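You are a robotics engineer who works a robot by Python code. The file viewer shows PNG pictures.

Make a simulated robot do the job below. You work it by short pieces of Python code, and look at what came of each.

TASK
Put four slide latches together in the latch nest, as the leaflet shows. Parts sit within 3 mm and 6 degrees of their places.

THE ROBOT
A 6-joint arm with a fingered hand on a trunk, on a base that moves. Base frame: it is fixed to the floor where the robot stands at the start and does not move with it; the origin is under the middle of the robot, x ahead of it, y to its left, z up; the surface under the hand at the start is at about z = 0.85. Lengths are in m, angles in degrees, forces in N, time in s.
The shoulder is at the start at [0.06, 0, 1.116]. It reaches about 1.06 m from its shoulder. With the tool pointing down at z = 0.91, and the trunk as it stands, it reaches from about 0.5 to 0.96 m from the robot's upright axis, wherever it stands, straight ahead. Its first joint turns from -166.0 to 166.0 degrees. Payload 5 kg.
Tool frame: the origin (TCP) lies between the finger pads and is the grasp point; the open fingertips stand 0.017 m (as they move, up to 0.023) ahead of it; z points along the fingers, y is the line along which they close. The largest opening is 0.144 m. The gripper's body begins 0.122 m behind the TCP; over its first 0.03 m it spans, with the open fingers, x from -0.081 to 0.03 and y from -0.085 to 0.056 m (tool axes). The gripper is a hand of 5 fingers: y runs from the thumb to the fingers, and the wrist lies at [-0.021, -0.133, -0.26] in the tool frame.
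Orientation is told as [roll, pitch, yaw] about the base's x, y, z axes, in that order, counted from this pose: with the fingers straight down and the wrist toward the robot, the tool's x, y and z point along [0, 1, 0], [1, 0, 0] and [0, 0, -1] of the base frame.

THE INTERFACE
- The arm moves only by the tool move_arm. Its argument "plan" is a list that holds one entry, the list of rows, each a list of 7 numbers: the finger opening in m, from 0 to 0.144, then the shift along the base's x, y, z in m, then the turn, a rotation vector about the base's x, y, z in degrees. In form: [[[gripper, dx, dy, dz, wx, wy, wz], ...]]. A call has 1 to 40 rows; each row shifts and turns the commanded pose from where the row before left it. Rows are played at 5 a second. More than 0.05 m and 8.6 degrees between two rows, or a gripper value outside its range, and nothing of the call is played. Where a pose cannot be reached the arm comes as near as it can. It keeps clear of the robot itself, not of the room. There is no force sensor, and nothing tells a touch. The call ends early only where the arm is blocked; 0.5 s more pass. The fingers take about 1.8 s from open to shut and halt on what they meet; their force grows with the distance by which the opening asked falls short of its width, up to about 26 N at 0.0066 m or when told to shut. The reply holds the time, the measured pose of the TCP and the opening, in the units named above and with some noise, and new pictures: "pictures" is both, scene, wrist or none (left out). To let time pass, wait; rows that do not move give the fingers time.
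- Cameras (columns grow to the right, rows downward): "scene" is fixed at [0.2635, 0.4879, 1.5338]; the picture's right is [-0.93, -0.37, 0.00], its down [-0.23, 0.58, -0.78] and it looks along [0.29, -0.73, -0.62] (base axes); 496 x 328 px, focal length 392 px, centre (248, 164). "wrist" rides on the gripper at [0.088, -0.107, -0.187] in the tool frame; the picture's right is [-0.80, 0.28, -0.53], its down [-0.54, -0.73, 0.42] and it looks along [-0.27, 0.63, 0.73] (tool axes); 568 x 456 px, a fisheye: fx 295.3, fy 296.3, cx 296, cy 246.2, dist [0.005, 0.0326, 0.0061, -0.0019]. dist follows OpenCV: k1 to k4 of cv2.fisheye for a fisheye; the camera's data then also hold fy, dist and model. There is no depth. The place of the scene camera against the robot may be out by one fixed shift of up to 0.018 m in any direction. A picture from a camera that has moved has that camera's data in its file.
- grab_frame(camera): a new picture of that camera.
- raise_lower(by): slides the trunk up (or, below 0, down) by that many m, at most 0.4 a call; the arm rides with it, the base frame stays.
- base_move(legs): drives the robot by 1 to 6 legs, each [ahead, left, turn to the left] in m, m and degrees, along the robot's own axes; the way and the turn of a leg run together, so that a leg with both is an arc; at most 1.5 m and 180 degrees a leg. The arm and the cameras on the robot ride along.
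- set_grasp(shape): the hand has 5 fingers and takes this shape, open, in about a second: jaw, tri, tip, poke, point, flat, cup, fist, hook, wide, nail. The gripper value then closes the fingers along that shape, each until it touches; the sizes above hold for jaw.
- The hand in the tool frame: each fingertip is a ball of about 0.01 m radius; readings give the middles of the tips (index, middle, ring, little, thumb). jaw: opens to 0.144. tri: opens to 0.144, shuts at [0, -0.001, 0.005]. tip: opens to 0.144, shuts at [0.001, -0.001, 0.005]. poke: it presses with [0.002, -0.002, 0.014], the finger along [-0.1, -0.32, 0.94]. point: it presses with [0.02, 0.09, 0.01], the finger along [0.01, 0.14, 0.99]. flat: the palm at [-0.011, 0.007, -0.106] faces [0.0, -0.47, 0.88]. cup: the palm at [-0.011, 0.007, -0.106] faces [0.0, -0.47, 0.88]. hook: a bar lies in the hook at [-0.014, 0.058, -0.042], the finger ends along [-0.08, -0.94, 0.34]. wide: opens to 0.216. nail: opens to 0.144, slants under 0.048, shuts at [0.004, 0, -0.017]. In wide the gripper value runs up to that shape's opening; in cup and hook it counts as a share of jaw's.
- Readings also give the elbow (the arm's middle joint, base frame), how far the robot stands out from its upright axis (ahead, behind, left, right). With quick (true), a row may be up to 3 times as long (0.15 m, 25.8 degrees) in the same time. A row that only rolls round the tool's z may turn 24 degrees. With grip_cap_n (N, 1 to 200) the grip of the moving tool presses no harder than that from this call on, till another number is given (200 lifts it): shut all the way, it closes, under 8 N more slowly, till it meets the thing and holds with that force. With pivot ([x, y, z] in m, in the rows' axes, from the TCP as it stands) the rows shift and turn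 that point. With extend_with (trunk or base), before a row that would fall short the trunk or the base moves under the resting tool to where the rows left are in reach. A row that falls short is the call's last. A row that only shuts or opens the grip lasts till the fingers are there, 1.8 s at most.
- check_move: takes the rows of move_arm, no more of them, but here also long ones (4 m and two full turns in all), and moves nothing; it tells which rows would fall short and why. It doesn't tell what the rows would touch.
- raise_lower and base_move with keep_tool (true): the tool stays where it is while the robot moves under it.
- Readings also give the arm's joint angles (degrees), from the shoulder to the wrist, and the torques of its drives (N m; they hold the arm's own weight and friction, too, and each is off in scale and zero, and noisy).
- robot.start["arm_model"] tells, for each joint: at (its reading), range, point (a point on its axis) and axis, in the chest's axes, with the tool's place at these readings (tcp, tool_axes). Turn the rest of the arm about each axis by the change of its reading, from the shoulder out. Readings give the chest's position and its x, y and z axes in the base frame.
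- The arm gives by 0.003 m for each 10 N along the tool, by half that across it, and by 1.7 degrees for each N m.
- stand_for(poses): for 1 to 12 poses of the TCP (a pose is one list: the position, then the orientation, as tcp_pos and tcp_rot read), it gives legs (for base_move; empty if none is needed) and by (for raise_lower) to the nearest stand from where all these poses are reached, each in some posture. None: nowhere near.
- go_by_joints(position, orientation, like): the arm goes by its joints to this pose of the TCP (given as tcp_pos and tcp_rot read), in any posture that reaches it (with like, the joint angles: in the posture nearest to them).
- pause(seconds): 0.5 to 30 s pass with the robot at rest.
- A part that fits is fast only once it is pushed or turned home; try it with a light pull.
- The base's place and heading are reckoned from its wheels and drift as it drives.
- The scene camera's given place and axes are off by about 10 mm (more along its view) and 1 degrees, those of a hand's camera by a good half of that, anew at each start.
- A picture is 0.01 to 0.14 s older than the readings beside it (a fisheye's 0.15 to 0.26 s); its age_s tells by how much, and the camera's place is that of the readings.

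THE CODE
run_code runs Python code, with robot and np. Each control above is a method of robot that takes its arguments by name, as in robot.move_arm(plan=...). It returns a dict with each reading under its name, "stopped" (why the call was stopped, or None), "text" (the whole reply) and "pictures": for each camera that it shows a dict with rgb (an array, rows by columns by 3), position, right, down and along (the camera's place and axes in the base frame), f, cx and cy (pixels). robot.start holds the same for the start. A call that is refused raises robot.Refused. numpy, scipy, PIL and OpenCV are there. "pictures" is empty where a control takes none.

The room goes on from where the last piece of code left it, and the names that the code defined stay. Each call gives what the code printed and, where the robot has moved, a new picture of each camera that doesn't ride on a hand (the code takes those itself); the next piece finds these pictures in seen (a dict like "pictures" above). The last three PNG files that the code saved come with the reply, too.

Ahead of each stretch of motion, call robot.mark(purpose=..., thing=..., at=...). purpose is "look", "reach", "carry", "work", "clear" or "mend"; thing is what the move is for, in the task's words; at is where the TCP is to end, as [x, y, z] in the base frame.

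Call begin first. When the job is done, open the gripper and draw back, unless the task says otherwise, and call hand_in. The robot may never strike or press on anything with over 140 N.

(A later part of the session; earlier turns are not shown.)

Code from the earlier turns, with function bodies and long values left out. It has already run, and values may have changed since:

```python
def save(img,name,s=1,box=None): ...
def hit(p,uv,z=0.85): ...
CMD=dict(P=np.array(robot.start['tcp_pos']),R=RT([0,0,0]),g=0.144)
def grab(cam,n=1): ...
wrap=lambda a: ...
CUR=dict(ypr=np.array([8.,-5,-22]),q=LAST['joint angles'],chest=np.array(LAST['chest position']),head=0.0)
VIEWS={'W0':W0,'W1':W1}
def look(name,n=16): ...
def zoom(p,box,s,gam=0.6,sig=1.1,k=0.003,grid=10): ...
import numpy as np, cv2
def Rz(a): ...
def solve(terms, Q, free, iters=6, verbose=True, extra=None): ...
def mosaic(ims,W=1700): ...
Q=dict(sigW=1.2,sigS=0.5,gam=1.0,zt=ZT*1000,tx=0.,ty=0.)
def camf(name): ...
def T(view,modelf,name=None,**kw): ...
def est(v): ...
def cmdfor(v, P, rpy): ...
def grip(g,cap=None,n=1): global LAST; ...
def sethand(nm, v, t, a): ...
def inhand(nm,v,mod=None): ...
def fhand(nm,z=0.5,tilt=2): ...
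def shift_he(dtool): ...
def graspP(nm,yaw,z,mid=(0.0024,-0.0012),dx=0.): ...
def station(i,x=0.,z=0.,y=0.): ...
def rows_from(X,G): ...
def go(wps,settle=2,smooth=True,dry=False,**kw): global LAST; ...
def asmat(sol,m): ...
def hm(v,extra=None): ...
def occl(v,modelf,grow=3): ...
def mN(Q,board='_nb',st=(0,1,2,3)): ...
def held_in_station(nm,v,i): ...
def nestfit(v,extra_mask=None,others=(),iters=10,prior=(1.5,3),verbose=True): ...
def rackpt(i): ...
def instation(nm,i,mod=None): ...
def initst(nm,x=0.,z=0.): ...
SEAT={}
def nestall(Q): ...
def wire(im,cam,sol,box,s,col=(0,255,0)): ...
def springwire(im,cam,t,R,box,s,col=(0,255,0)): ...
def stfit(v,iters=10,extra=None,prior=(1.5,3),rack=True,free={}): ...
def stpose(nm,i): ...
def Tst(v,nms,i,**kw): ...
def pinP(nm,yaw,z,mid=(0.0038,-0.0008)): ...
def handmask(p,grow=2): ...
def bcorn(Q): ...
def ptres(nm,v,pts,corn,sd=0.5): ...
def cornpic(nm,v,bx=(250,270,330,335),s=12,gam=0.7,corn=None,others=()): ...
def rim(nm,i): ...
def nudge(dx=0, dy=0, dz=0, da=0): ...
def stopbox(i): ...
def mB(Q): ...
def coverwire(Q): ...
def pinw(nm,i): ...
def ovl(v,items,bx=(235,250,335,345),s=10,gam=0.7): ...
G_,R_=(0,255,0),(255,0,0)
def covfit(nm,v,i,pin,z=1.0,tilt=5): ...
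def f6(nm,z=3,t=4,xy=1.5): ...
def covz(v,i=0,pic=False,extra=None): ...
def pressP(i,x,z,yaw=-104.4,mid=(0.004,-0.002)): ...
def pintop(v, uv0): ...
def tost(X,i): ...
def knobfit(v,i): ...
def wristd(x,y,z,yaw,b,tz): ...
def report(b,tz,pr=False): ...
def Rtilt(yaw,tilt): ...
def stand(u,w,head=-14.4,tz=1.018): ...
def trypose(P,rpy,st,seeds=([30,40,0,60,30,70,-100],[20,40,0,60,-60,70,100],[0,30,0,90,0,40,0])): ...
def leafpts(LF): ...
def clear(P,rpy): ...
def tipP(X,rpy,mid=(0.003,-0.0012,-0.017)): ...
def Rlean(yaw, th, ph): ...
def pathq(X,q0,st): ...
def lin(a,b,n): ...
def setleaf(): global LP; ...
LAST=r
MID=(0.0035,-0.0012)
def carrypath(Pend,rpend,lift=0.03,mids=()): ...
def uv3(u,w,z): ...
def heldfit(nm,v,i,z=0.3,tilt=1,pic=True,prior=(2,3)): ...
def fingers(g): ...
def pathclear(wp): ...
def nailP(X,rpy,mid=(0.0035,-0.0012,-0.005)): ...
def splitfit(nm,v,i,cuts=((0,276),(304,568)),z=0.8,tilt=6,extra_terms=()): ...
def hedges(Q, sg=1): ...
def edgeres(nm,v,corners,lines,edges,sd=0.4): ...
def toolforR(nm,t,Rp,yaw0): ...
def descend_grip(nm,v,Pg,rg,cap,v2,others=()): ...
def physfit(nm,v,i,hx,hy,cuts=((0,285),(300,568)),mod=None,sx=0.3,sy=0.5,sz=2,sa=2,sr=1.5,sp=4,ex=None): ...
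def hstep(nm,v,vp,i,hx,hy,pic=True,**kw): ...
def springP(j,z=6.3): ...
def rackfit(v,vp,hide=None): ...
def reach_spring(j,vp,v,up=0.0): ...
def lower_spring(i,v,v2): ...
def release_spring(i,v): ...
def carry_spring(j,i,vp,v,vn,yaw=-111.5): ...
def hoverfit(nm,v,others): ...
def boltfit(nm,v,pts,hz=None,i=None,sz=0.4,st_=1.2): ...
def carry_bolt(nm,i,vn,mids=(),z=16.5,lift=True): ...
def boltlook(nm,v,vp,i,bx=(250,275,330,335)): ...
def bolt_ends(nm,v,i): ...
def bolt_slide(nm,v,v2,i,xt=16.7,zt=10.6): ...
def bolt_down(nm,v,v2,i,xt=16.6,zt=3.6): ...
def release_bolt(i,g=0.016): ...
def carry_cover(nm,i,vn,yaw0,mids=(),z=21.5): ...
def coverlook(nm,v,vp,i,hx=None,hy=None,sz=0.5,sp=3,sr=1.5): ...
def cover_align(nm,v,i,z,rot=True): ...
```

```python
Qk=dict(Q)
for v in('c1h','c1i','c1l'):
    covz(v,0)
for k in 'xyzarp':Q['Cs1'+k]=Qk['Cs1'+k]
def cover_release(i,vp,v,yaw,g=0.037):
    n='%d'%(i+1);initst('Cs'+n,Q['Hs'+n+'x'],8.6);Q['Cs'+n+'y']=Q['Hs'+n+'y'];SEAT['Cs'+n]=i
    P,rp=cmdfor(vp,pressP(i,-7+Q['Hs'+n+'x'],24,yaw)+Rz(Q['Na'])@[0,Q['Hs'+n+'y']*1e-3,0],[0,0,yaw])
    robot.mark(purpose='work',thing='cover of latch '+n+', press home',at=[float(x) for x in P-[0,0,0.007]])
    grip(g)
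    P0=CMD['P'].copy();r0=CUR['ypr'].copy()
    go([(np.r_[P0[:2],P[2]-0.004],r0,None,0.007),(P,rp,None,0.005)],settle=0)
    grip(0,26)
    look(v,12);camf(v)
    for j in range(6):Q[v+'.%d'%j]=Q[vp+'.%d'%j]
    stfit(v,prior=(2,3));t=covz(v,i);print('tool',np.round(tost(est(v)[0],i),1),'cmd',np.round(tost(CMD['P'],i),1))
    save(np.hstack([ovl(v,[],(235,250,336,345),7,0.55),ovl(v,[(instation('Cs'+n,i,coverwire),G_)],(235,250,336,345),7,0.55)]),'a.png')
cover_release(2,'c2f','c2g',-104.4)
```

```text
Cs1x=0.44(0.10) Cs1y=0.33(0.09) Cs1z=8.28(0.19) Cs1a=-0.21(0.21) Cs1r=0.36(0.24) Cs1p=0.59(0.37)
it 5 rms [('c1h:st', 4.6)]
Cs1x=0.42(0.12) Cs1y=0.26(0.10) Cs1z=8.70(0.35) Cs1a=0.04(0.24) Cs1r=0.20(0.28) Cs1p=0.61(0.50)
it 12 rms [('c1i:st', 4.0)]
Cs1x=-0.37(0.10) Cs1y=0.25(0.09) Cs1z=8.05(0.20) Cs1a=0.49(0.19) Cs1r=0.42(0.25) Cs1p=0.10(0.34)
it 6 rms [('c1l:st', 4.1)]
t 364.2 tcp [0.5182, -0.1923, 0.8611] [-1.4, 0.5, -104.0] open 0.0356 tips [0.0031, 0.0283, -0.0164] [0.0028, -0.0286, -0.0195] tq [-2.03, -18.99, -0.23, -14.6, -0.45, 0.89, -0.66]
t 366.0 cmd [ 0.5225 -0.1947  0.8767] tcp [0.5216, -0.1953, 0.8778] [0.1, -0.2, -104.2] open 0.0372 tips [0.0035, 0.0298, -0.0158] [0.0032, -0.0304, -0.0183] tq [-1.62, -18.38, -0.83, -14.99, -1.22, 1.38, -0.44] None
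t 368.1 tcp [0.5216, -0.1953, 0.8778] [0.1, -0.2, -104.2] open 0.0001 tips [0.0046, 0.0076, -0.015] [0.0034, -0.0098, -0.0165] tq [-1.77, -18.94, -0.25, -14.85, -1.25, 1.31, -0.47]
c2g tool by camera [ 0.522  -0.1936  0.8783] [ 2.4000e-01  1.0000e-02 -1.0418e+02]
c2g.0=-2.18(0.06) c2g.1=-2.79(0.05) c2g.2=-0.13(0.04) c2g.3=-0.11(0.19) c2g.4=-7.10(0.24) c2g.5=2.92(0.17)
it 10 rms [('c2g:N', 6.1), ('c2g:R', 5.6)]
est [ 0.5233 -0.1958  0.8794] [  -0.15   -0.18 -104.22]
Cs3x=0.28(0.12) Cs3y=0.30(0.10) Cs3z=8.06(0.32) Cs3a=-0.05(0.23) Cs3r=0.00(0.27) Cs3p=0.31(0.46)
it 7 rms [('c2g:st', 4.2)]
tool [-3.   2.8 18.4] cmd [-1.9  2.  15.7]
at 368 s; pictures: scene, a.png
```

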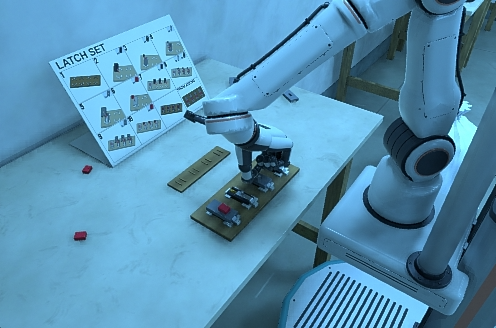

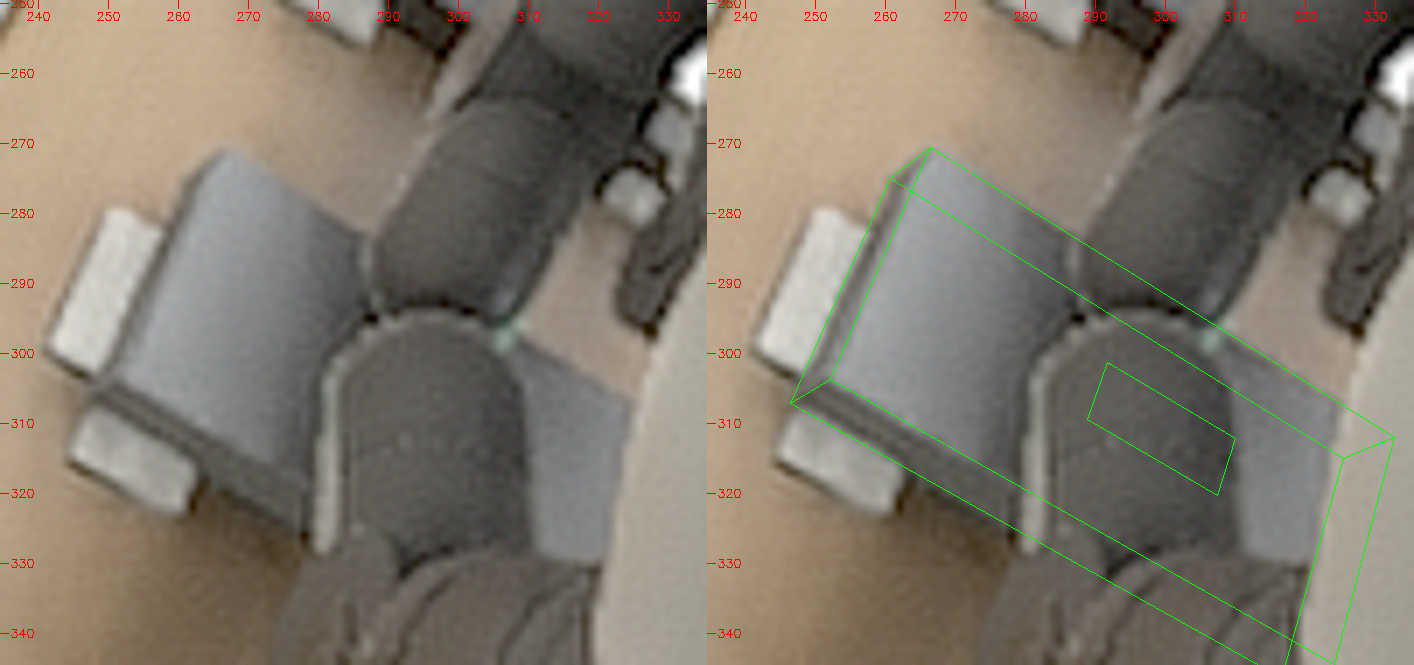

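```python
def press(i,v,top,over,v2,back=True):
    Pe=tost(est(v)[0],i)[2];dz=(top-4.4-over)-Pe;P0=CMD['P'].copy();r0=CUR['ypr'].copy()
    tq0=np.array(LAST['joint torques'])
    go([(P0+[0,0,(top-4.4-Pe)*1e-3],r0,None,0.004),(P0+[0,0,dz*1e-3],r0,None,0.0045)],settle=2)
    print('dtq',np.round(np.array(LAST['joint torques'])-tq0,1))
    look(v2,8);camf(v2)
    for j in range(6):Q[v2+'.%d'%j]=Q[v+'.%d'%j]
    stfit(v2,prior=(2,3));z=tost(est(v2)[0],i);print('tool',np.round(z,1),'held back by',round(z[2]-(Pe+dz),1),'mm')
    return P0,r0
P0,r0=press(2,'c2g',18.4,18.5,'c2h')
go([(P0,r0,None,0.008)],settle=2)
v='c2i';look(v,16);camf(v)
for j in range(6):Q[v+'.%d'%j]=Q['c2g.%d'%j]
stfit(v,prior=(2,3));covz('c2g',2);covz('c2h',2);covz(v,2);print('tool',np.round(tost(est(v)[0],2),1))
save(mosaic([ovl(w,[],(235,255,336,335),7,0.55) for w in('c2g','c2i','c2h')],1420),'a.png')
```

```text
t 370.5 cmd [ 0.5225 -0.1947  0.8539] tcp [0.5204, -0.1947, 0.8715] [1.6, -0.5, -104.5] open 0.0022 tips [0.0061, 0.0048, -0.0188] [0.0028, -0.0087, -0.021] tq [-1.53, -4.52, 0.05, -5.94, 2.15, -2.7, -1.15] None
dtq [ 0.2 14.4  0.3  8.9  3.4 -4.  -0.7]
c2h tool by camera [ 0.5214 -0.1944  0.8728] [   1.68   -0.54 -104.51]
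c2h.0=-2.75(0.05) c2h.1=-2.55(0.04) c2h.2=0.40(0.04) c2h.3=1.70(0.17) c2h.4=-6.35(0.21) c2h.5=2.19(0.15)
it 6 rms [('c2h:N', 7.4), ('c2h:R', 5.5)]
est [ 0.523  -0.1963  0.873 ] [   1.31   -0.63 -104.62]
tool [-2.8  3.3 11.9] held back by 16.4 mm
t 372.2 cmd [ 0.5225 -0.1947  0.8767] tcp [0.5206, -0.195, 0.8779] [0.1, -0.1, -104.1] open 0.0002 tips [0.0049, 0.0046, -0.0171] [0.0033, -0.0087, -0.0206] tq [-1.25, -18.02, -1.02, -14.87, -1.17, 1.23, -0.48] None
c2i tool by camera [ 0.5218 -0.1933  0.8775] [ 2.0000e-01 -6.0000e-02 -1.0419e+02]
c2i.0=-1.54(0.05) c2i.1=-2.84(0.05) c2i.2=-0.39(0.04) c2i.3=0.41(0.19) c2i.4=-5.42(0.22) c2i.5=1.98(0.15)
it 10 rms [('c2i:N', 8.5), ('c2i:R', 5.7)]
est [ 0.5231 -0.1953  0.8789] [  -0.11   -0.18 -104.25]
Cs3x=0.28(0.12) Cs3y=0.31(0.10) Cs3z=8.05(0.32) Cs3a=-0.01(0.22) Cs3r=0.01(0.27) Cs3p=0.37(0.46)
it 6 rms [('c2g:st', 4.2)]
Cs3x=0.04(0.14) Cs3y=0.36(0.09) Cs3z=4.92(0.28) Cs3a=-1.03(0.23) Cs3r=-0.33(0.26) Cs3p=3.29(0.43)
it 12 rms [('c2h:st', 17.5)]
Cs3x=-0.13(0.15) Cs3y=0.34(0.10) Cs3z=4.90(0.32) Cs3a=-0.79(0.26) Cs3r=-0.26(0.28) Cs3p=3.27(0.49)
it 6 rms [('c2i:st', 19.9)]
tool [-2.7  2.4 17.8]
at 372 s; pictures: scene, a.png
```

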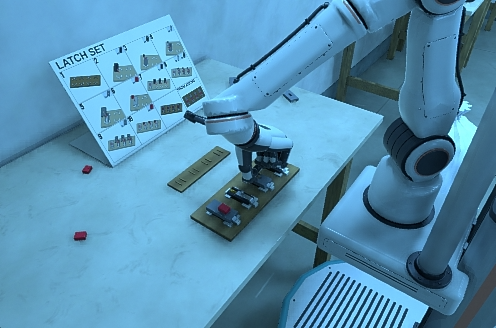

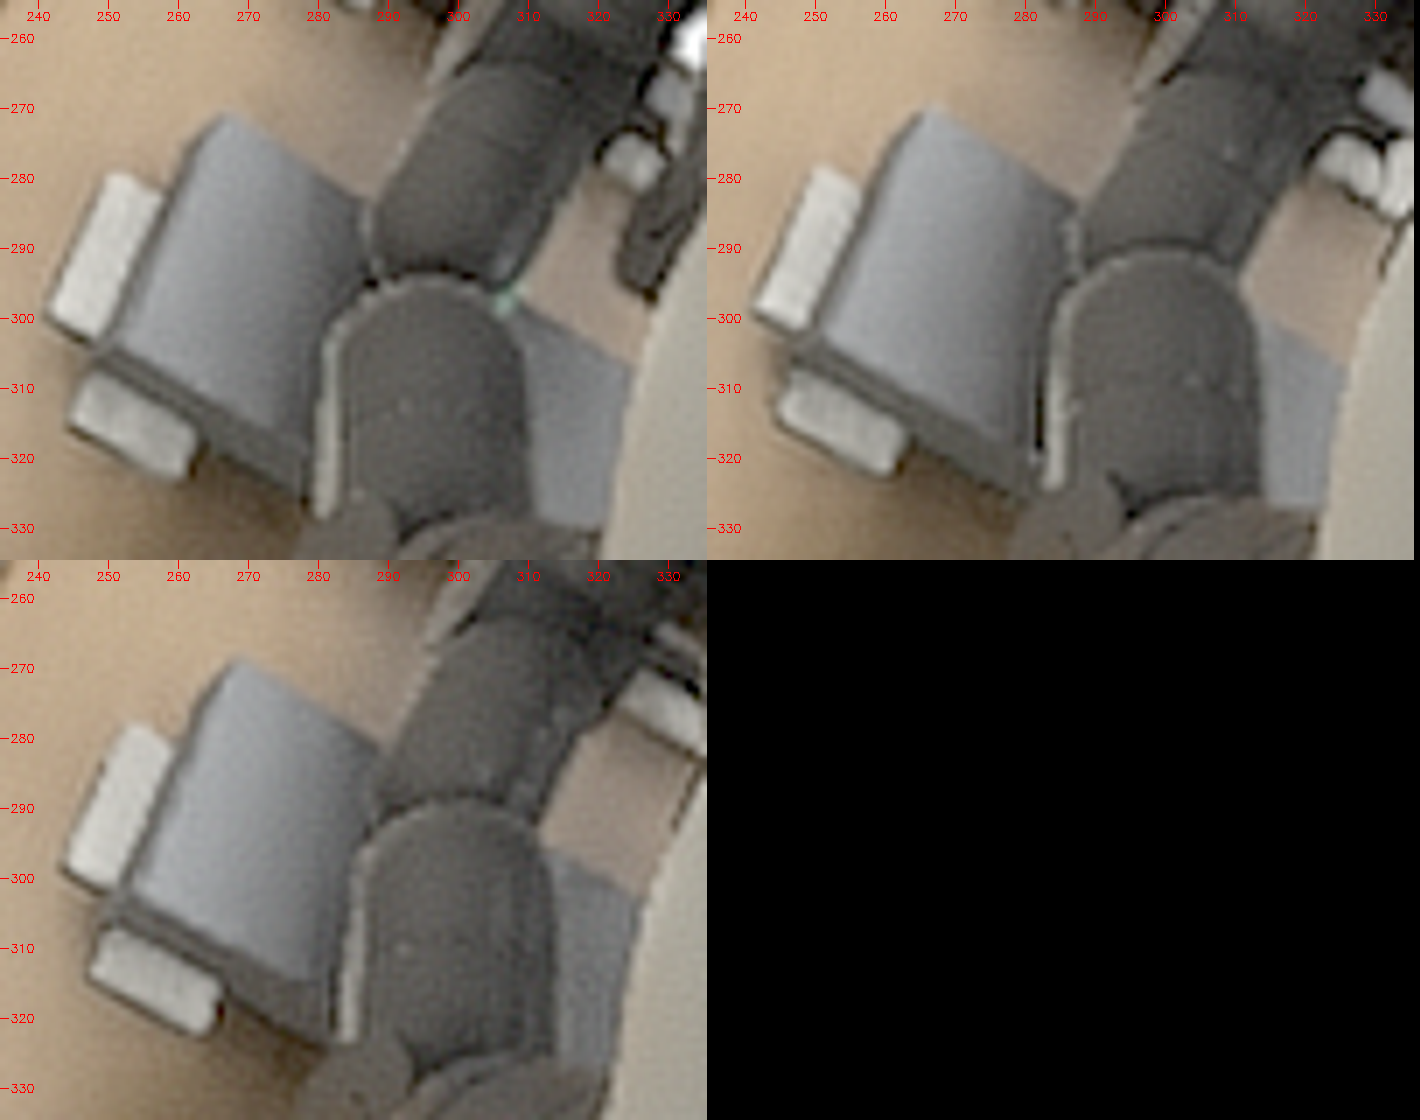

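```python
def rearfit(v,i,ucut=274):
    n='%d'%(i+1);ex=np.zeros((456,568),bool);ex[:,ucut:]=True
    t=Tst(v,['Hs'+n,'Cs'+n],i,extra=ex)
    for k,x in zip('xyzarp',(Q['Hs'+n+'x'],Q['Hs'+n+'y'],8.2,0,0,0)):Q['Cs'+n+k]=x
    solve([t],Q,{'Cs'+n+'x':(.3,None,2),'Cs'+n+'y':(.3,None,1),'Cs'+n+'z':(.3,8.2,0.4)},iters=12)
for v in('c2g','c2h','c2i'):rearfit(v,2)
for v in('c1i','c1j','c1k'):rearfit(v,0)
for k in 'xyzarp':Q['Cs1'+k]=Qk['Cs1'+k]
rearfit('c2i',2)
```

```text
Cs3x=0.35(0.10) Cs3y=0.45(0.19) Cs3z=7.97(0.32)
it 5 rms [('c2g:st', 3.6)]
Cs3x=-0.02(0.09) Cs3y=0.17(0.16) Cs3z=8.10(0.29)
it 4 rms [('c2h:st', 3.2)]
Cs3x=-0.17(0.11) Cs3y=0.07(0.19) Cs3z=8.06(0.32)
it 3 rms [('c2i:st', 4.2)]
Cs1x=0.72(0.10) Cs1y=0.59(0.20) Cs1z=8.00(0.33)
it 7 rms [('c1i:st', 3.5)]
Cs1x=0.00(0.08) Cs1y=-0.08(0.18) Cs1z=8.28(0.29)
it 4 rms [('c1j:st', 3.6)]
Cs1x=-0.50(0.08) Cs1y=-0.23(0.15) Cs1z=8.02(0.27)
it 8 rms [('c1k:st', 3.1)]
Cs3x=-0.17(0.11) Cs3y=0.07(0.19) Cs3z=8.06(0.32)
it 3 rms [('c2i:st', 4.2)]
at 372 s; pictures: none, as the robot has not moved
```

```python
Q['Hs3x']=-0.15;Q['Hs3y']=0.1
yaw=wrap(Q['C4a']-90);Pg=graspP('C4',yaw,0.8455,MID,dx=-5)+[0.001,0,-0.001]
robot.mark(purpose='reach',thing='cover for latch 2',at=[float(x) for x in Pg])
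P0=CMD['P'].copy();r0=CUR['ypr'].copy()
wp=[(P0+[0.008,-0.004,0.022],r0,None,0.015),(np.array([0.66,-0.38,0.92]),[0,0,-62],0.044,0.04),(Pg+[-0.02,0.035,0.05],[0,0,yaw-12],None,0.04),(Pg+[0,0,0.024],[0,0,yaw],None,0.025)]
go(wp,dry=True);pathclear(wp)
go(wp,settle=3)
save(hoverfit('C4','c4a',('K1','C3')),'a.png')
```

```text
rows 30 err 0.0 max step [ 6.  7.  0. 10. 10.  9. 14.] min [ -44.   -1.    0.   57.  -63.   22. -106.] max [ 29.  51.   0. 125.  27.  97. 117.] end [  29.   51.    0.   57.   18.   76. -106.]
leaflet [((46, 'idx1'), 16), ((49, 'idx1'), 15), ((50, 'idx1'), 17)] last ((92, 'idx2'), 22)
t 379.1 cmd [ 0.7932 -0.6751  0.8685] tcp [0.7943, -0.6745, 0.8686] [0.1, -0.1, 26.0] open 0.0416 tips [0.0015, 0.0321, -0.0158] [0.0019, -0.033, -0.0182] tq [-1.03, -39.59, -0.49, -19.88, 2.36, 0.99, -0.46] None
c4a tool by camera [ 0.7934 -0.6749  0.8689] [ 0.23  0.12 25.94]
c4a.0=-1.24(0.20) c4a.1=-0.39(0.18) c4a.2=-0.17(0.14) c4a.3=-3.29(0.77) c4a.4=-2.76(0.91) c4a.5=4.52(0.53)
it 12 rms [('c4a:C4', 3.1), ('c4a:K1', 5.0), ('c4a:C3', 2.0)]
[ 0.7936 -0.6738  0.8692] [ 1.000e-02 -4.000e-02  2.616e+01]
C4x=787.27(0.06) C4y=-667.94(0.06) C4a=116.70(0.14)
it 3 rms [('c4a:C4', 3.1)]
at 379 s; pictures: scene, a.png
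```

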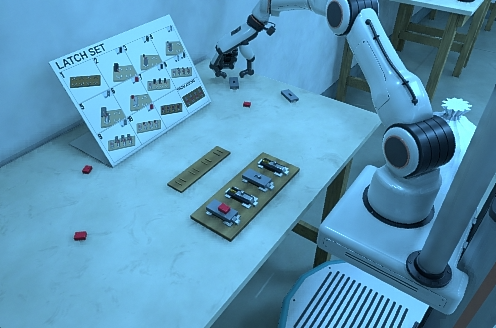

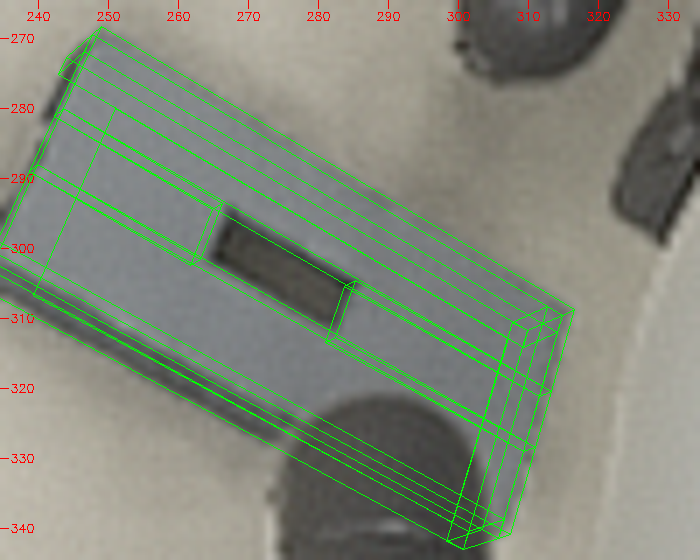

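```python
def pick_cover(nm,va,vb,yaw,others,dx):
    descend_grip(nm,va,graspP(nm,yaw,0.8455,MID,dx=dx),[0,0,yaw],10,vb,others)
    sethand(nm,vb,[Q[nm+'x'],Q[nm+'y'],850],Q[nm+'a']);print([round(Q[nm+'h'+k],2) for k in 'xyzrpa'])
    t=T(vb,inhand(nm,vb),nm,margin=4);solve([t],Q,fhand(nm,0.3,1),iters=12);save(t.pic(4),'b.png')
    assert LAST['opening']>0.022
pick_cover('C4','c4a','c4b',wrap(Q['C4a']-90),('K1','C3'),-5)
carry_cover('C4',1,'h1d',75.6,[(np.array([0.70,-0.40,0.91]),[0,0,48])],z=22)
coverlook('C4','c4c','h1d',1,Q['C4hx'],Q['C4hy'],sz=1.5)
```

```text
t 380.8 cmd [ 0.7917 -0.6763  0.8448] tcp [0.791, -0.6757, 0.8452] [0.1, -0.1, 26.0] open 0.0419 tips [0.0015, 0.0321, -0.0158] [0.0019, -0.033, -0.0182] tq [-2.2, -39.09, -0.63, -19.08, 2.31, 0.99, -0.49] None
t 382.3 tcp [0.791, -0.6756, 0.845] [0.1, -0.1, 26.0] open 0.0266 tips [0.0024, 0.0222, -0.0167] [0.003, -0.0261, -0.0182] tq [-1.68, -40.26, -0.6, -19.11, 2.34, 1.2, -0.41]
c4b tool by camera [ 0.7909 -0.6771  0.8451] [ 0.2   0.03 25.9 ]
c4b.0=-0.77(0.40) c4b.1=-1.39(0.24) c4b.2=-0.63(0.46) c4b.3=0.65(1.43) c4b.4=0.16(1.92) c4b.5=-1.06(1.45)
it 10 rms [('c4b:K1', 4.4), ('c4b:C3', 1.1)]
est [ 0.7905 -0.6756  0.8457] [ 0.23  0.05 25.84] wanted [ 0.7922 -0.675   0.8455]
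[0.46, 8.3, 4.27, -0.05, 0.23, 90.86]
C4hx=-1.29(0.17) C4hy=7.16(0.12) C4hz=4.58(0.22) C4ha=90.85(0.23) C4hr=-2.11(0.39) C4hp=2.25(0.44)
it 12 rms [('c4b:C4', 3.6)]
rows 28 err 0.0 max step [4. 5. 0. 7. 1. 2. 2.] min [ -17.   -3.    0.   58.   18.   59. -121.] max [  29.   51.    0.  132.   30.   76. -107.] end [ -17.   -2.    0.  132.   30.   59. -117.]
t 388.8 cmd [ 0.5461 -0.1238  0.8752] tcp [0.5452, -0.124, 0.8741] [2.1, 2.3, 74.8] open 0.0254 tips [0.0024, 0.0222, -0.0167] [0.003, -0.0261, -0.0182] tq [-0.73, -17.12, -0.89, -17.11, 2.04, 1.55, -0.44] None
c4c tool by camera [ 0.5458 -0.1226  0.8753] [ 2.31  2.22 74.77]
c4c.0=2.49(0.07) c4c.1=1.37(0.07) c4c.2=-1.15(0.05) c4c.3=-1.66(0.29) c4c.4=-0.66(0.28) c4c.5=-1.23(0.22)
it 10 rms [('c4c:N', 6.6), ('c4c:R', 7.6)]
est [ 0.548  -0.1238  0.877 ] [ 2.35  2.11 74.75]
part in station 2 xyz [-1.95 -2.13 20.87] rpy [-0.04 -0.13 -0.02]
C4hx=-1.63(0.27) C4hy=7.98(0.24) C4hz=4.66(0.42) C4ha=91.58(0.38) C4hr=-0.93(0.43) C4hp=-0.15(0.62)
it 20 rms [('c4c:C4', 6.5), ('c4c:C4', 4.0)]
part in station 2 xyz [-1.12 -1.81 21.  ] rpy [ 1.12 -2.55  0.62]
housing [np.float64(-0.71), -0.6, -0.5]
at 389 s; pictures: scene, b.png, a.png
```

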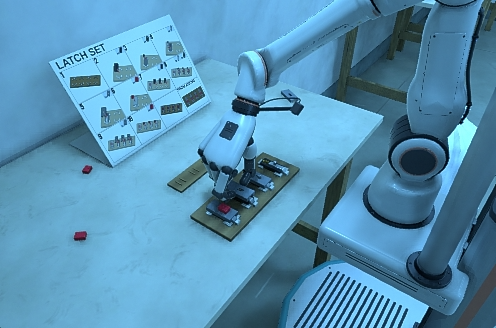

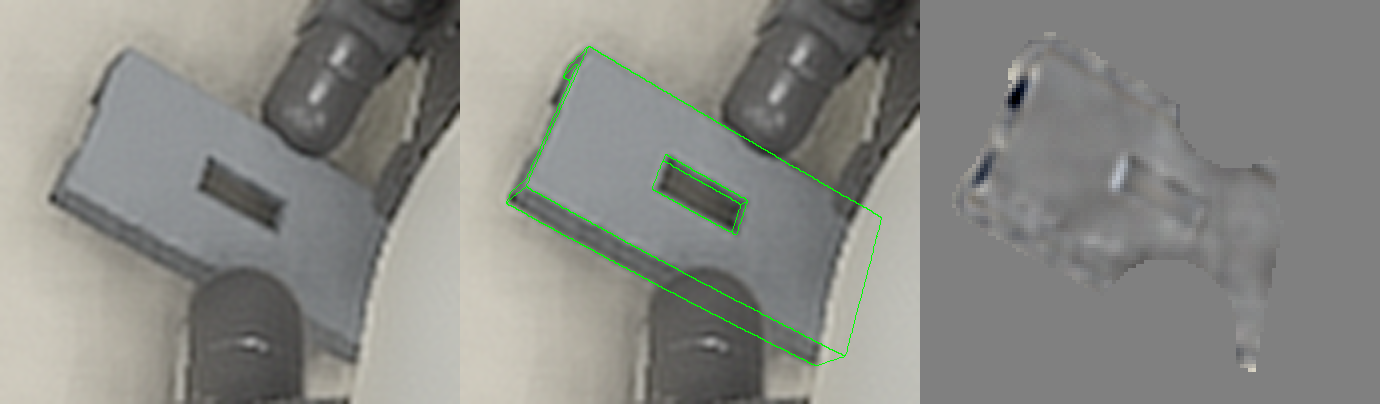

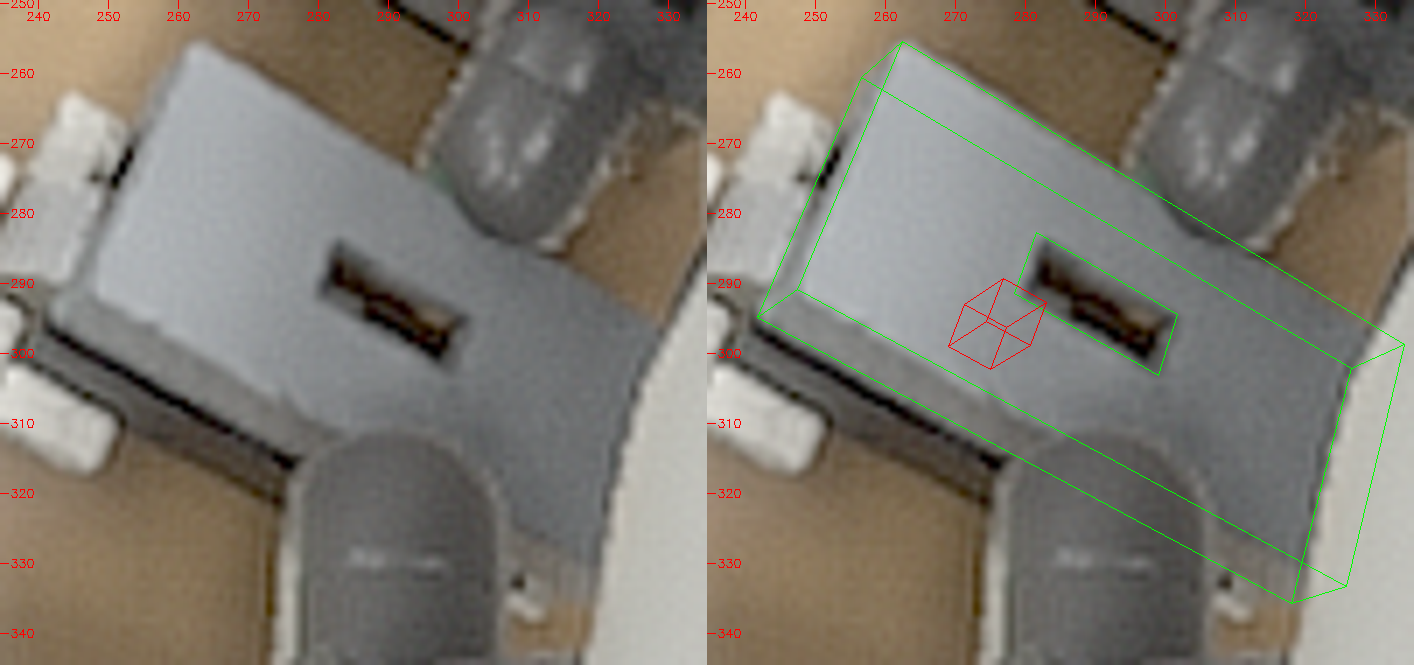

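```python
def housefit(v,i):
    n='%d'%(i+1);mk=handmask(VIEWS[v],2)|occl(v,instation('Bs'+n,i),1)|occl(v,instation('Ss'+n,i),1)
    t=Tst(v,['Hs'+n],i,extra=mk);solve([t],Q,{'Hs'+n+'x':(.3,0,1),'Hs'+n+'y':(.3,0,1),'Hs'+n+'a':(.7,0,0.7)},iters=10)
for v in('b4d','b4f','b4g'):housefit(v,1)
Q['Hs2x']=np.clip(Q['Hs2x'],-0.6,0.6)
Q['C4hr']=-0.5;Q['C4hp']=0.2
cover_align('C4','c4c',1,14.5)
coverlook('C4','c4d','c4c',1,-1.6,7.8,sz=0.3,sp=1,sr=0.7)
```

```text
Hs2x=-0.31(0.13) Hs2y=0.57(0.13) Hs2a=-0.10(0.29)
it 4 rms [('b4d:st', 7.1)]
Hs2x=-0.63(0.11) Hs2y=-0.20(0.09) Hs2a=-1.16(0.20)
it 5 rms [('b4f:st', 5.3)]
Hs2x=-0.34(0.11) Hs2y=-0.12(0.09) Hs2a=-1.00(0.19)
it 4 rms [('b4g:st', 4.6)]
part in station 2 xyz [-1.12 -1.81 21.  ] rpy [ 1.54 -2.2   0.63]
[-1.  -1.6 -6.2] [-2.2 -1.6 -1.7]
t 390.5 cmd [ 0.5451 -0.1254  0.8691] tcp [0.5452, -0.1249, 0.8688] [-0.1, 0.6, 72.9] open 0.0259 tips [0.0024, 0.0222, -0.0167] [0.003, -0.0261, -0.0182] tq [-1.39, -16.07, -1.13, -16.73, 1.85, 1.35, -0.47] None
c4d tool by camera [ 0.5465 -0.1252  0.8698] [-3.000e-02  6.200e-01  7.294e+01]
c4d.0=1.58(0.08) c4d.1=2.05(0.07) c4d.2=-1.33(0.05) c4d.3=-3.34(0.28) c4d.4=1.24(0.30) c4d.5=-4.57(0.22)
it 10 rms [('c4d:N', 5.2), ('c4d:R', 7.3)]
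est [ 0.5473 -0.1268  0.8707] [ 0.24  0.44 72.88]
part in station 2 xyz [-1.02  1.22 14.38] rpy [-0.07 -0.05 -1.15]
C4hx=-1.78(0.17) C4hy=8.50(0.14) C4hz=4.91(0.21) C4ha=91.25(0.31) C4hr=-1.03(0.40) C4hp=-0.72(0.49)
it 19 rms [('c4d:C4', 7.0), ('c4d:C4', 3.3)]
part in station 2 xyz [-0.49  1.35 14.64] rpy [-0.6  -0.97 -1.49]
housing [np.float64(-0.34), np.float64(-0.12), np.float64(-1.0)]
at 391 s; pictures: scene, a.png
```

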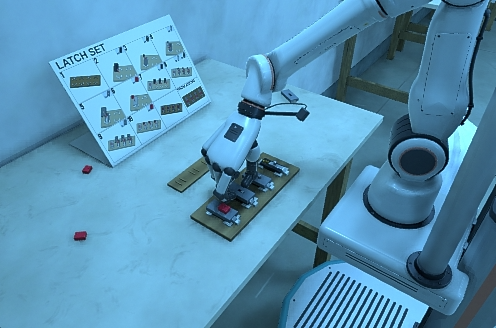

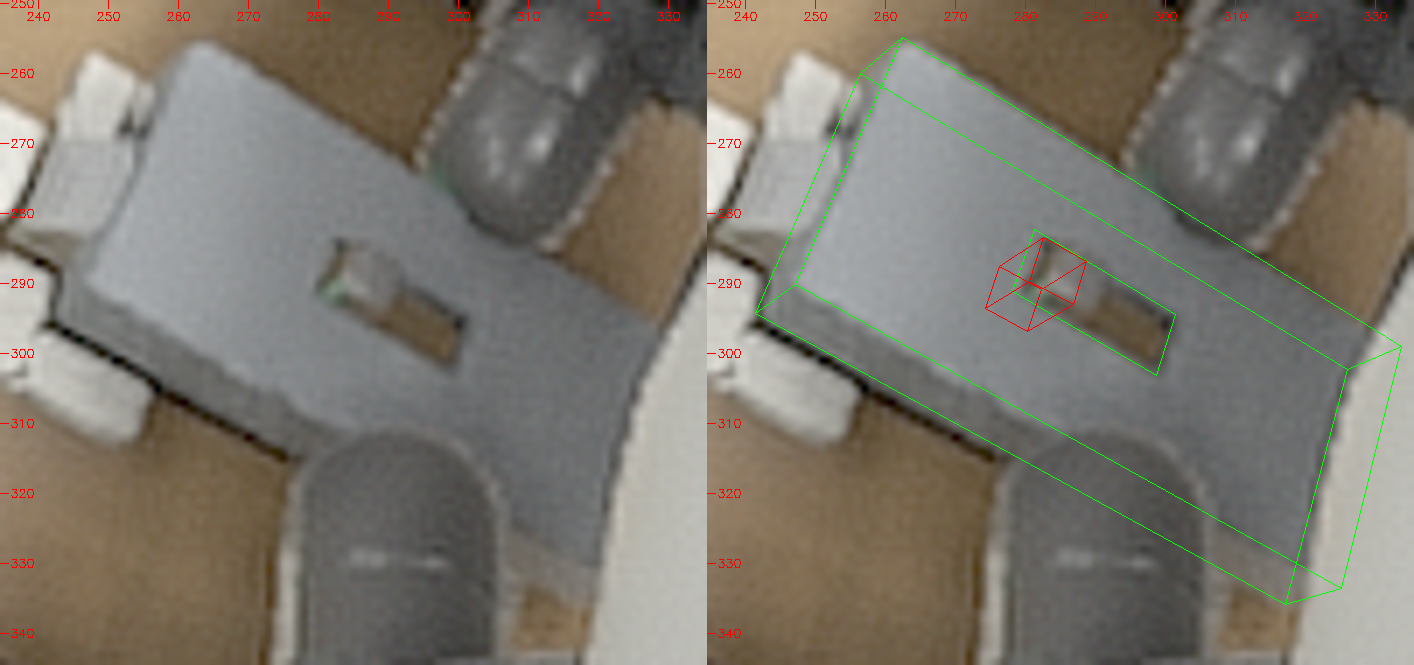

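```python
go([(*nudge(0.3,-1.2,-1.0),None,0.002),(*nudge(0.3,-1.2,-2.5),None,0.0015),(*nudge(0.3,-1.2,-6.3),None,0.002)],settle=2,smooth=False)
coverlook('C4','c4e','c4d',1,-1.7,8.2,sz=0.6,sp=2,sr=1.5)
```

```text
t 391.8 cmd [ 0.5451 -0.1242  0.8628] tcp [0.5445, -0.1237, 0.8667] [-0.1, 0.5, 72.9] open 0.0272 tips [0.0041, 0.0216, -0.0167] [0.003, -0.0261, -0.0182] tq [-0.96, -13.31, -0.76, -13.82, 0.91, 0.6, -0.59] None
c4e tool by camera [ 0.546  -0.1245  0.868 ] [-0.1   0.48 72.95]
c4e.0=1.33(0.06) c4e.1=1.97(0.07) c4e.2=-0.89(0.05) c4e.3=-2.13(0.30) c4e.4=0.17(0.25) c4e.5=-3.74(0.22)
it 7 rms [('c4e:N', 5.3), ('c4e:R', 7.2)]
est [ 0.547  -0.1261  0.8685] [ 0.08  0.33 72.86]
part in station 2 xyz [-1.000e-02  7.400e-01  1.243e+01] rpy [-0.7  -0.81 -1.52]
C4hx=-1.84(0.24) C4hy=8.44(0.22) C4hz=6.57(0.33) C4ha=91.47(0.35) C4hr=-2.24(0.50) C4hp=-0.58(0.58)
it 16 rms [('c4e:C4', 7.0), ('c4e:C4', 3.0)]
part in station 2 xyz [-0.08  0.79 14.09] rpy [-1.91 -0.67 -1.29]
housing [np.float64(-0.34), np.float64(-0.12), np.float64(-1.0)]
at 392 s; pictures: scene, a.png
```

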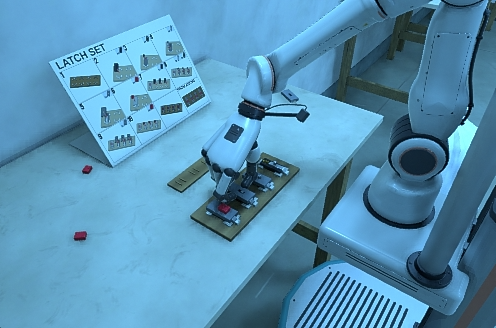

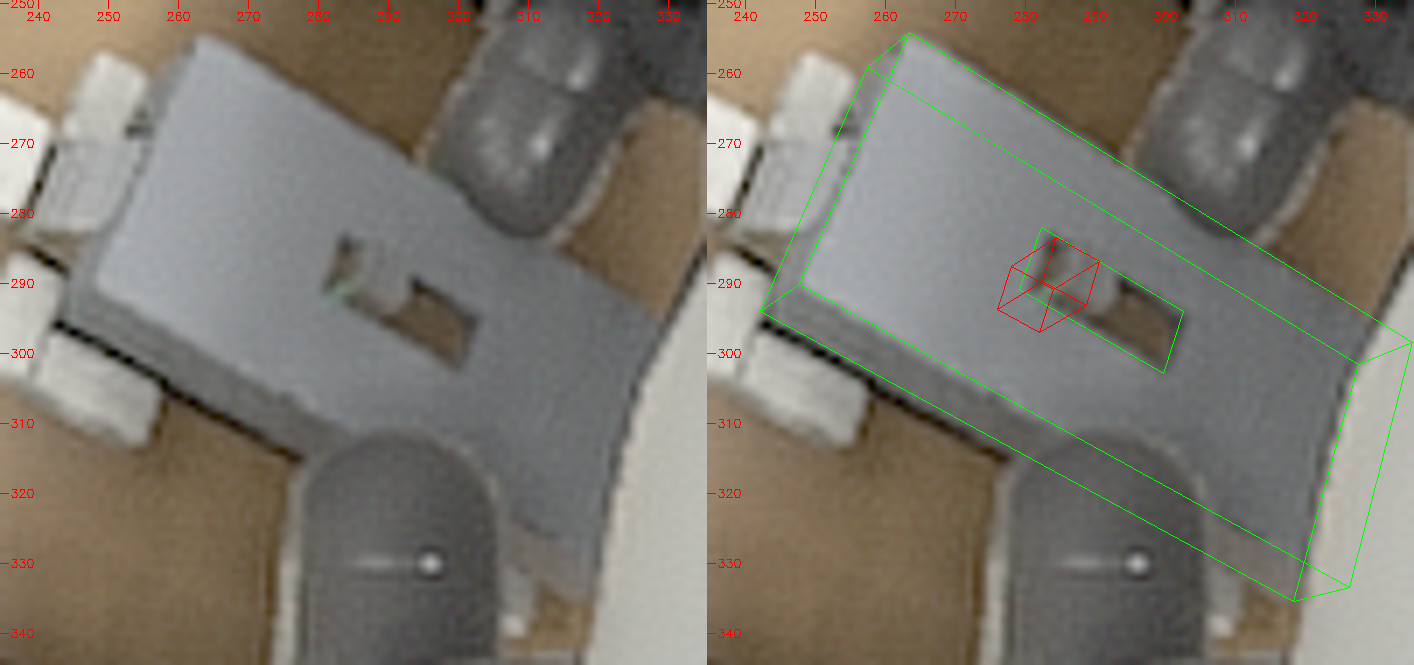

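```python
bx=(228,250,278,305)
v='c4e';a=zoom(VIEWS[v],bx,13,0.8,1.0,0.001,5)
b=wire(wire(a.copy(),camf(v)(Q),instation('Bs2',1)(Q)[:1],bx,13,(255,0,0)),camf(v)(Q),inhand('C4',v)(Q),bx,13)
save(np.hstack([a,b]),'a.png')
save(np.hstack([zoom(VIEWS['c4b'],bx,13,0.6,1.0,0.001,5),zoom(VIEWS['h3a'],(195,155,250,210),13,0.6,1.0,0.001,5)]),'b.png')
c=camf(v)(Q)
for uv in((243,269.3),(238.5,282.5),(252.5,269.5),(247,283)):print(uv,[np.round(tost(hit(c,np.array(uv),0.861+z*1e-3),1),1).tolist() for z in(8,10,15.3)])
```

```text
(243, 269.3) [[40.0, -5.8, 8.0], [40.4, -4.6, 10.0], [41.6, -1.5, 15.3]]
(238.5, 282.5) [[39.2, 5.9, 8.0], [39.7, 6.9, 10.0], [40.8, 9.7, 15.3]]
(252.5, 269.5) [[33.0, -9.8, 8.0], [33.5, -8.6, 10.0], [34.9, -5.4, 15.3]]
(247, 283) [[33.1, 2.8, 8.0], [33.6, 3.9, 10.0], [34.9, 6.7, 15.3]]
at 392 s; pictures: a.png, b.png
```

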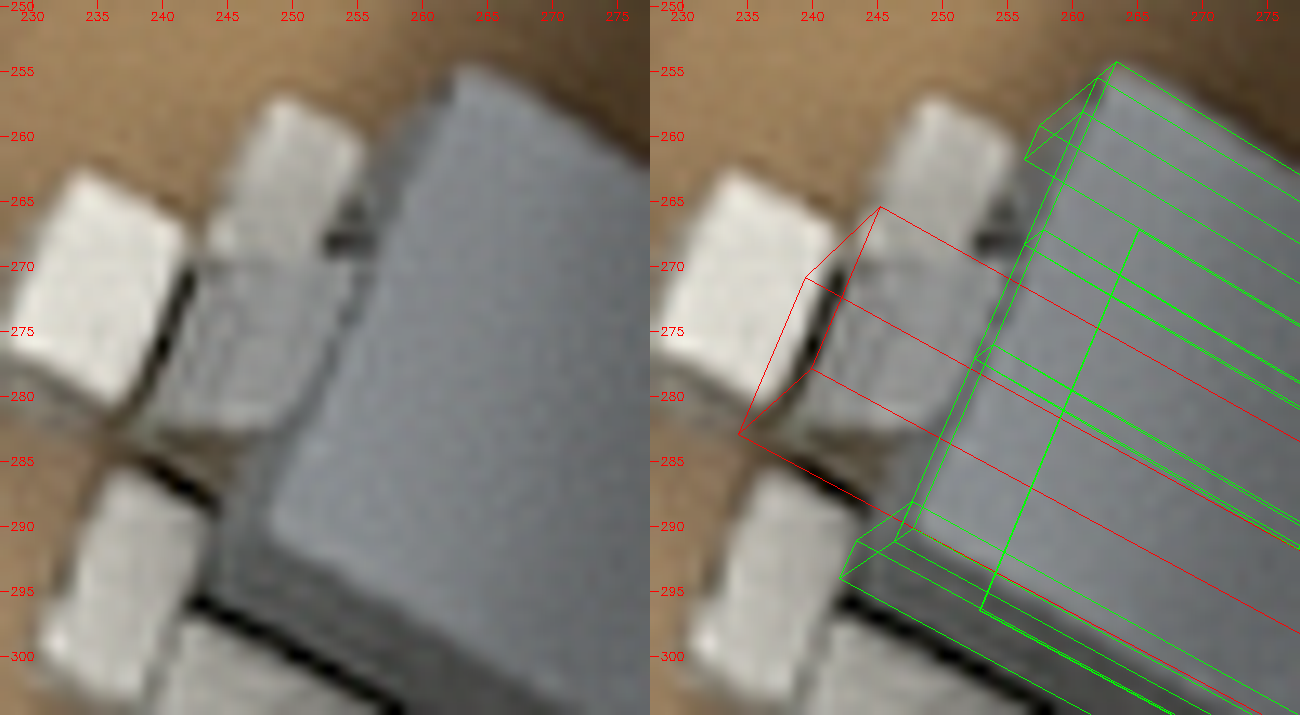

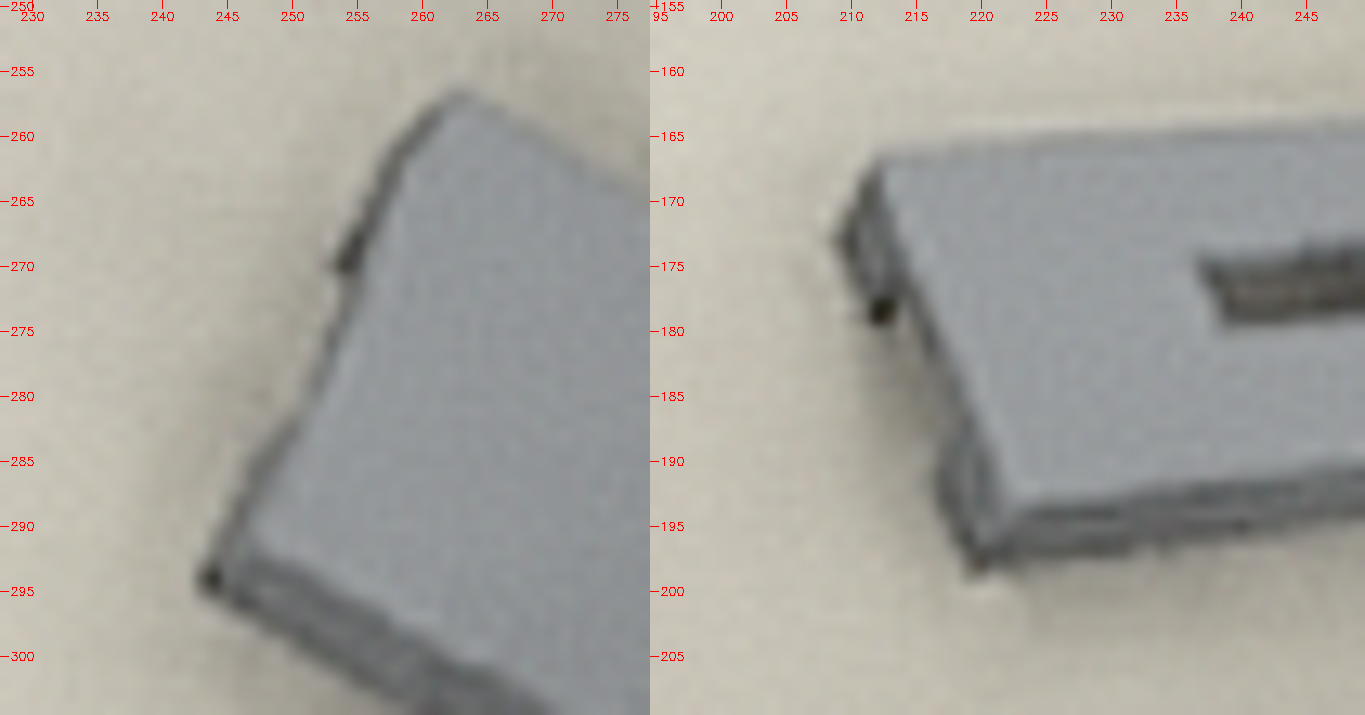

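```python
for v in('s2d','b1c','b4e','b4g','c2c','c2e','c2g','c2i'):
    print(v,end=' ');Q['Hs2x']=-0.3;Q['Hs2y']=0;Q['Hs2a']=-0.4
    n='2';mk=handmask(VIEWS[v],3)|occl(v,instation('Bs2',1),1)|occl(v,instation('Ss2',1),1)
    t=Tst(v,['Hs2'],1,extra=mk);solve([t],Q,{'Hs2x':(.3,0,1),'Hs2y':(.3,0,1),'Hs2a':(.7,0,1.5)},iters=10,verbose=False);print([round(Q['Hs2'+k],2) for k in 'xya'],round(t.rms,1),t.n)
v='c2c';save(ovl(v,[(rim('Hs2',1),G_)],(195,335,320,440),11,0.55),'a.png')
VIEWS['Si']=grab('scene',24);bx=(215,170,270,215);cs=camf('Si')(Q);a=zoom(VIEWS['Si'],bx,13,0.55,0.7,0.02,10)
save(np.hstack([a,wire(a.copy(),cs,inhand('C4','c4e',coverwire)(Q),bx,13)]),'b.png')
```

```text
s2d [np.float64(-1.1), np.float64(-1.28), np.float64(-0.23)] 9.3 1355
b1c [np.float64(-0.53), np.float64(0.46), np.float64(-0.15)] 4.7 3560
b4e [np.float64(-0.46), np.float64(0.45), np.float64(-0.05)] 5.9 1980
b4g [np.float64(-0.35), np.float64(-0.13), np.float64(-1.05)] 4.2 1701
c2c [np.float64(-0.22), np.float64(-0.09), np.float64(-1.17)] 4.5 2948
c2e [np.float64(-0.25), np.float64(0.1), np.float64(-0.8)] 4.2 3219
c2g [np.float64(-0.24), np.float64(-0.22), np.float64(-0.07)] 4.4 3245
c2i [np.float64(-0.44), np.float64(-0.25), np.float64(0.08)] 4.4 3261
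at 392 s; pictures: a.png, b.png
```

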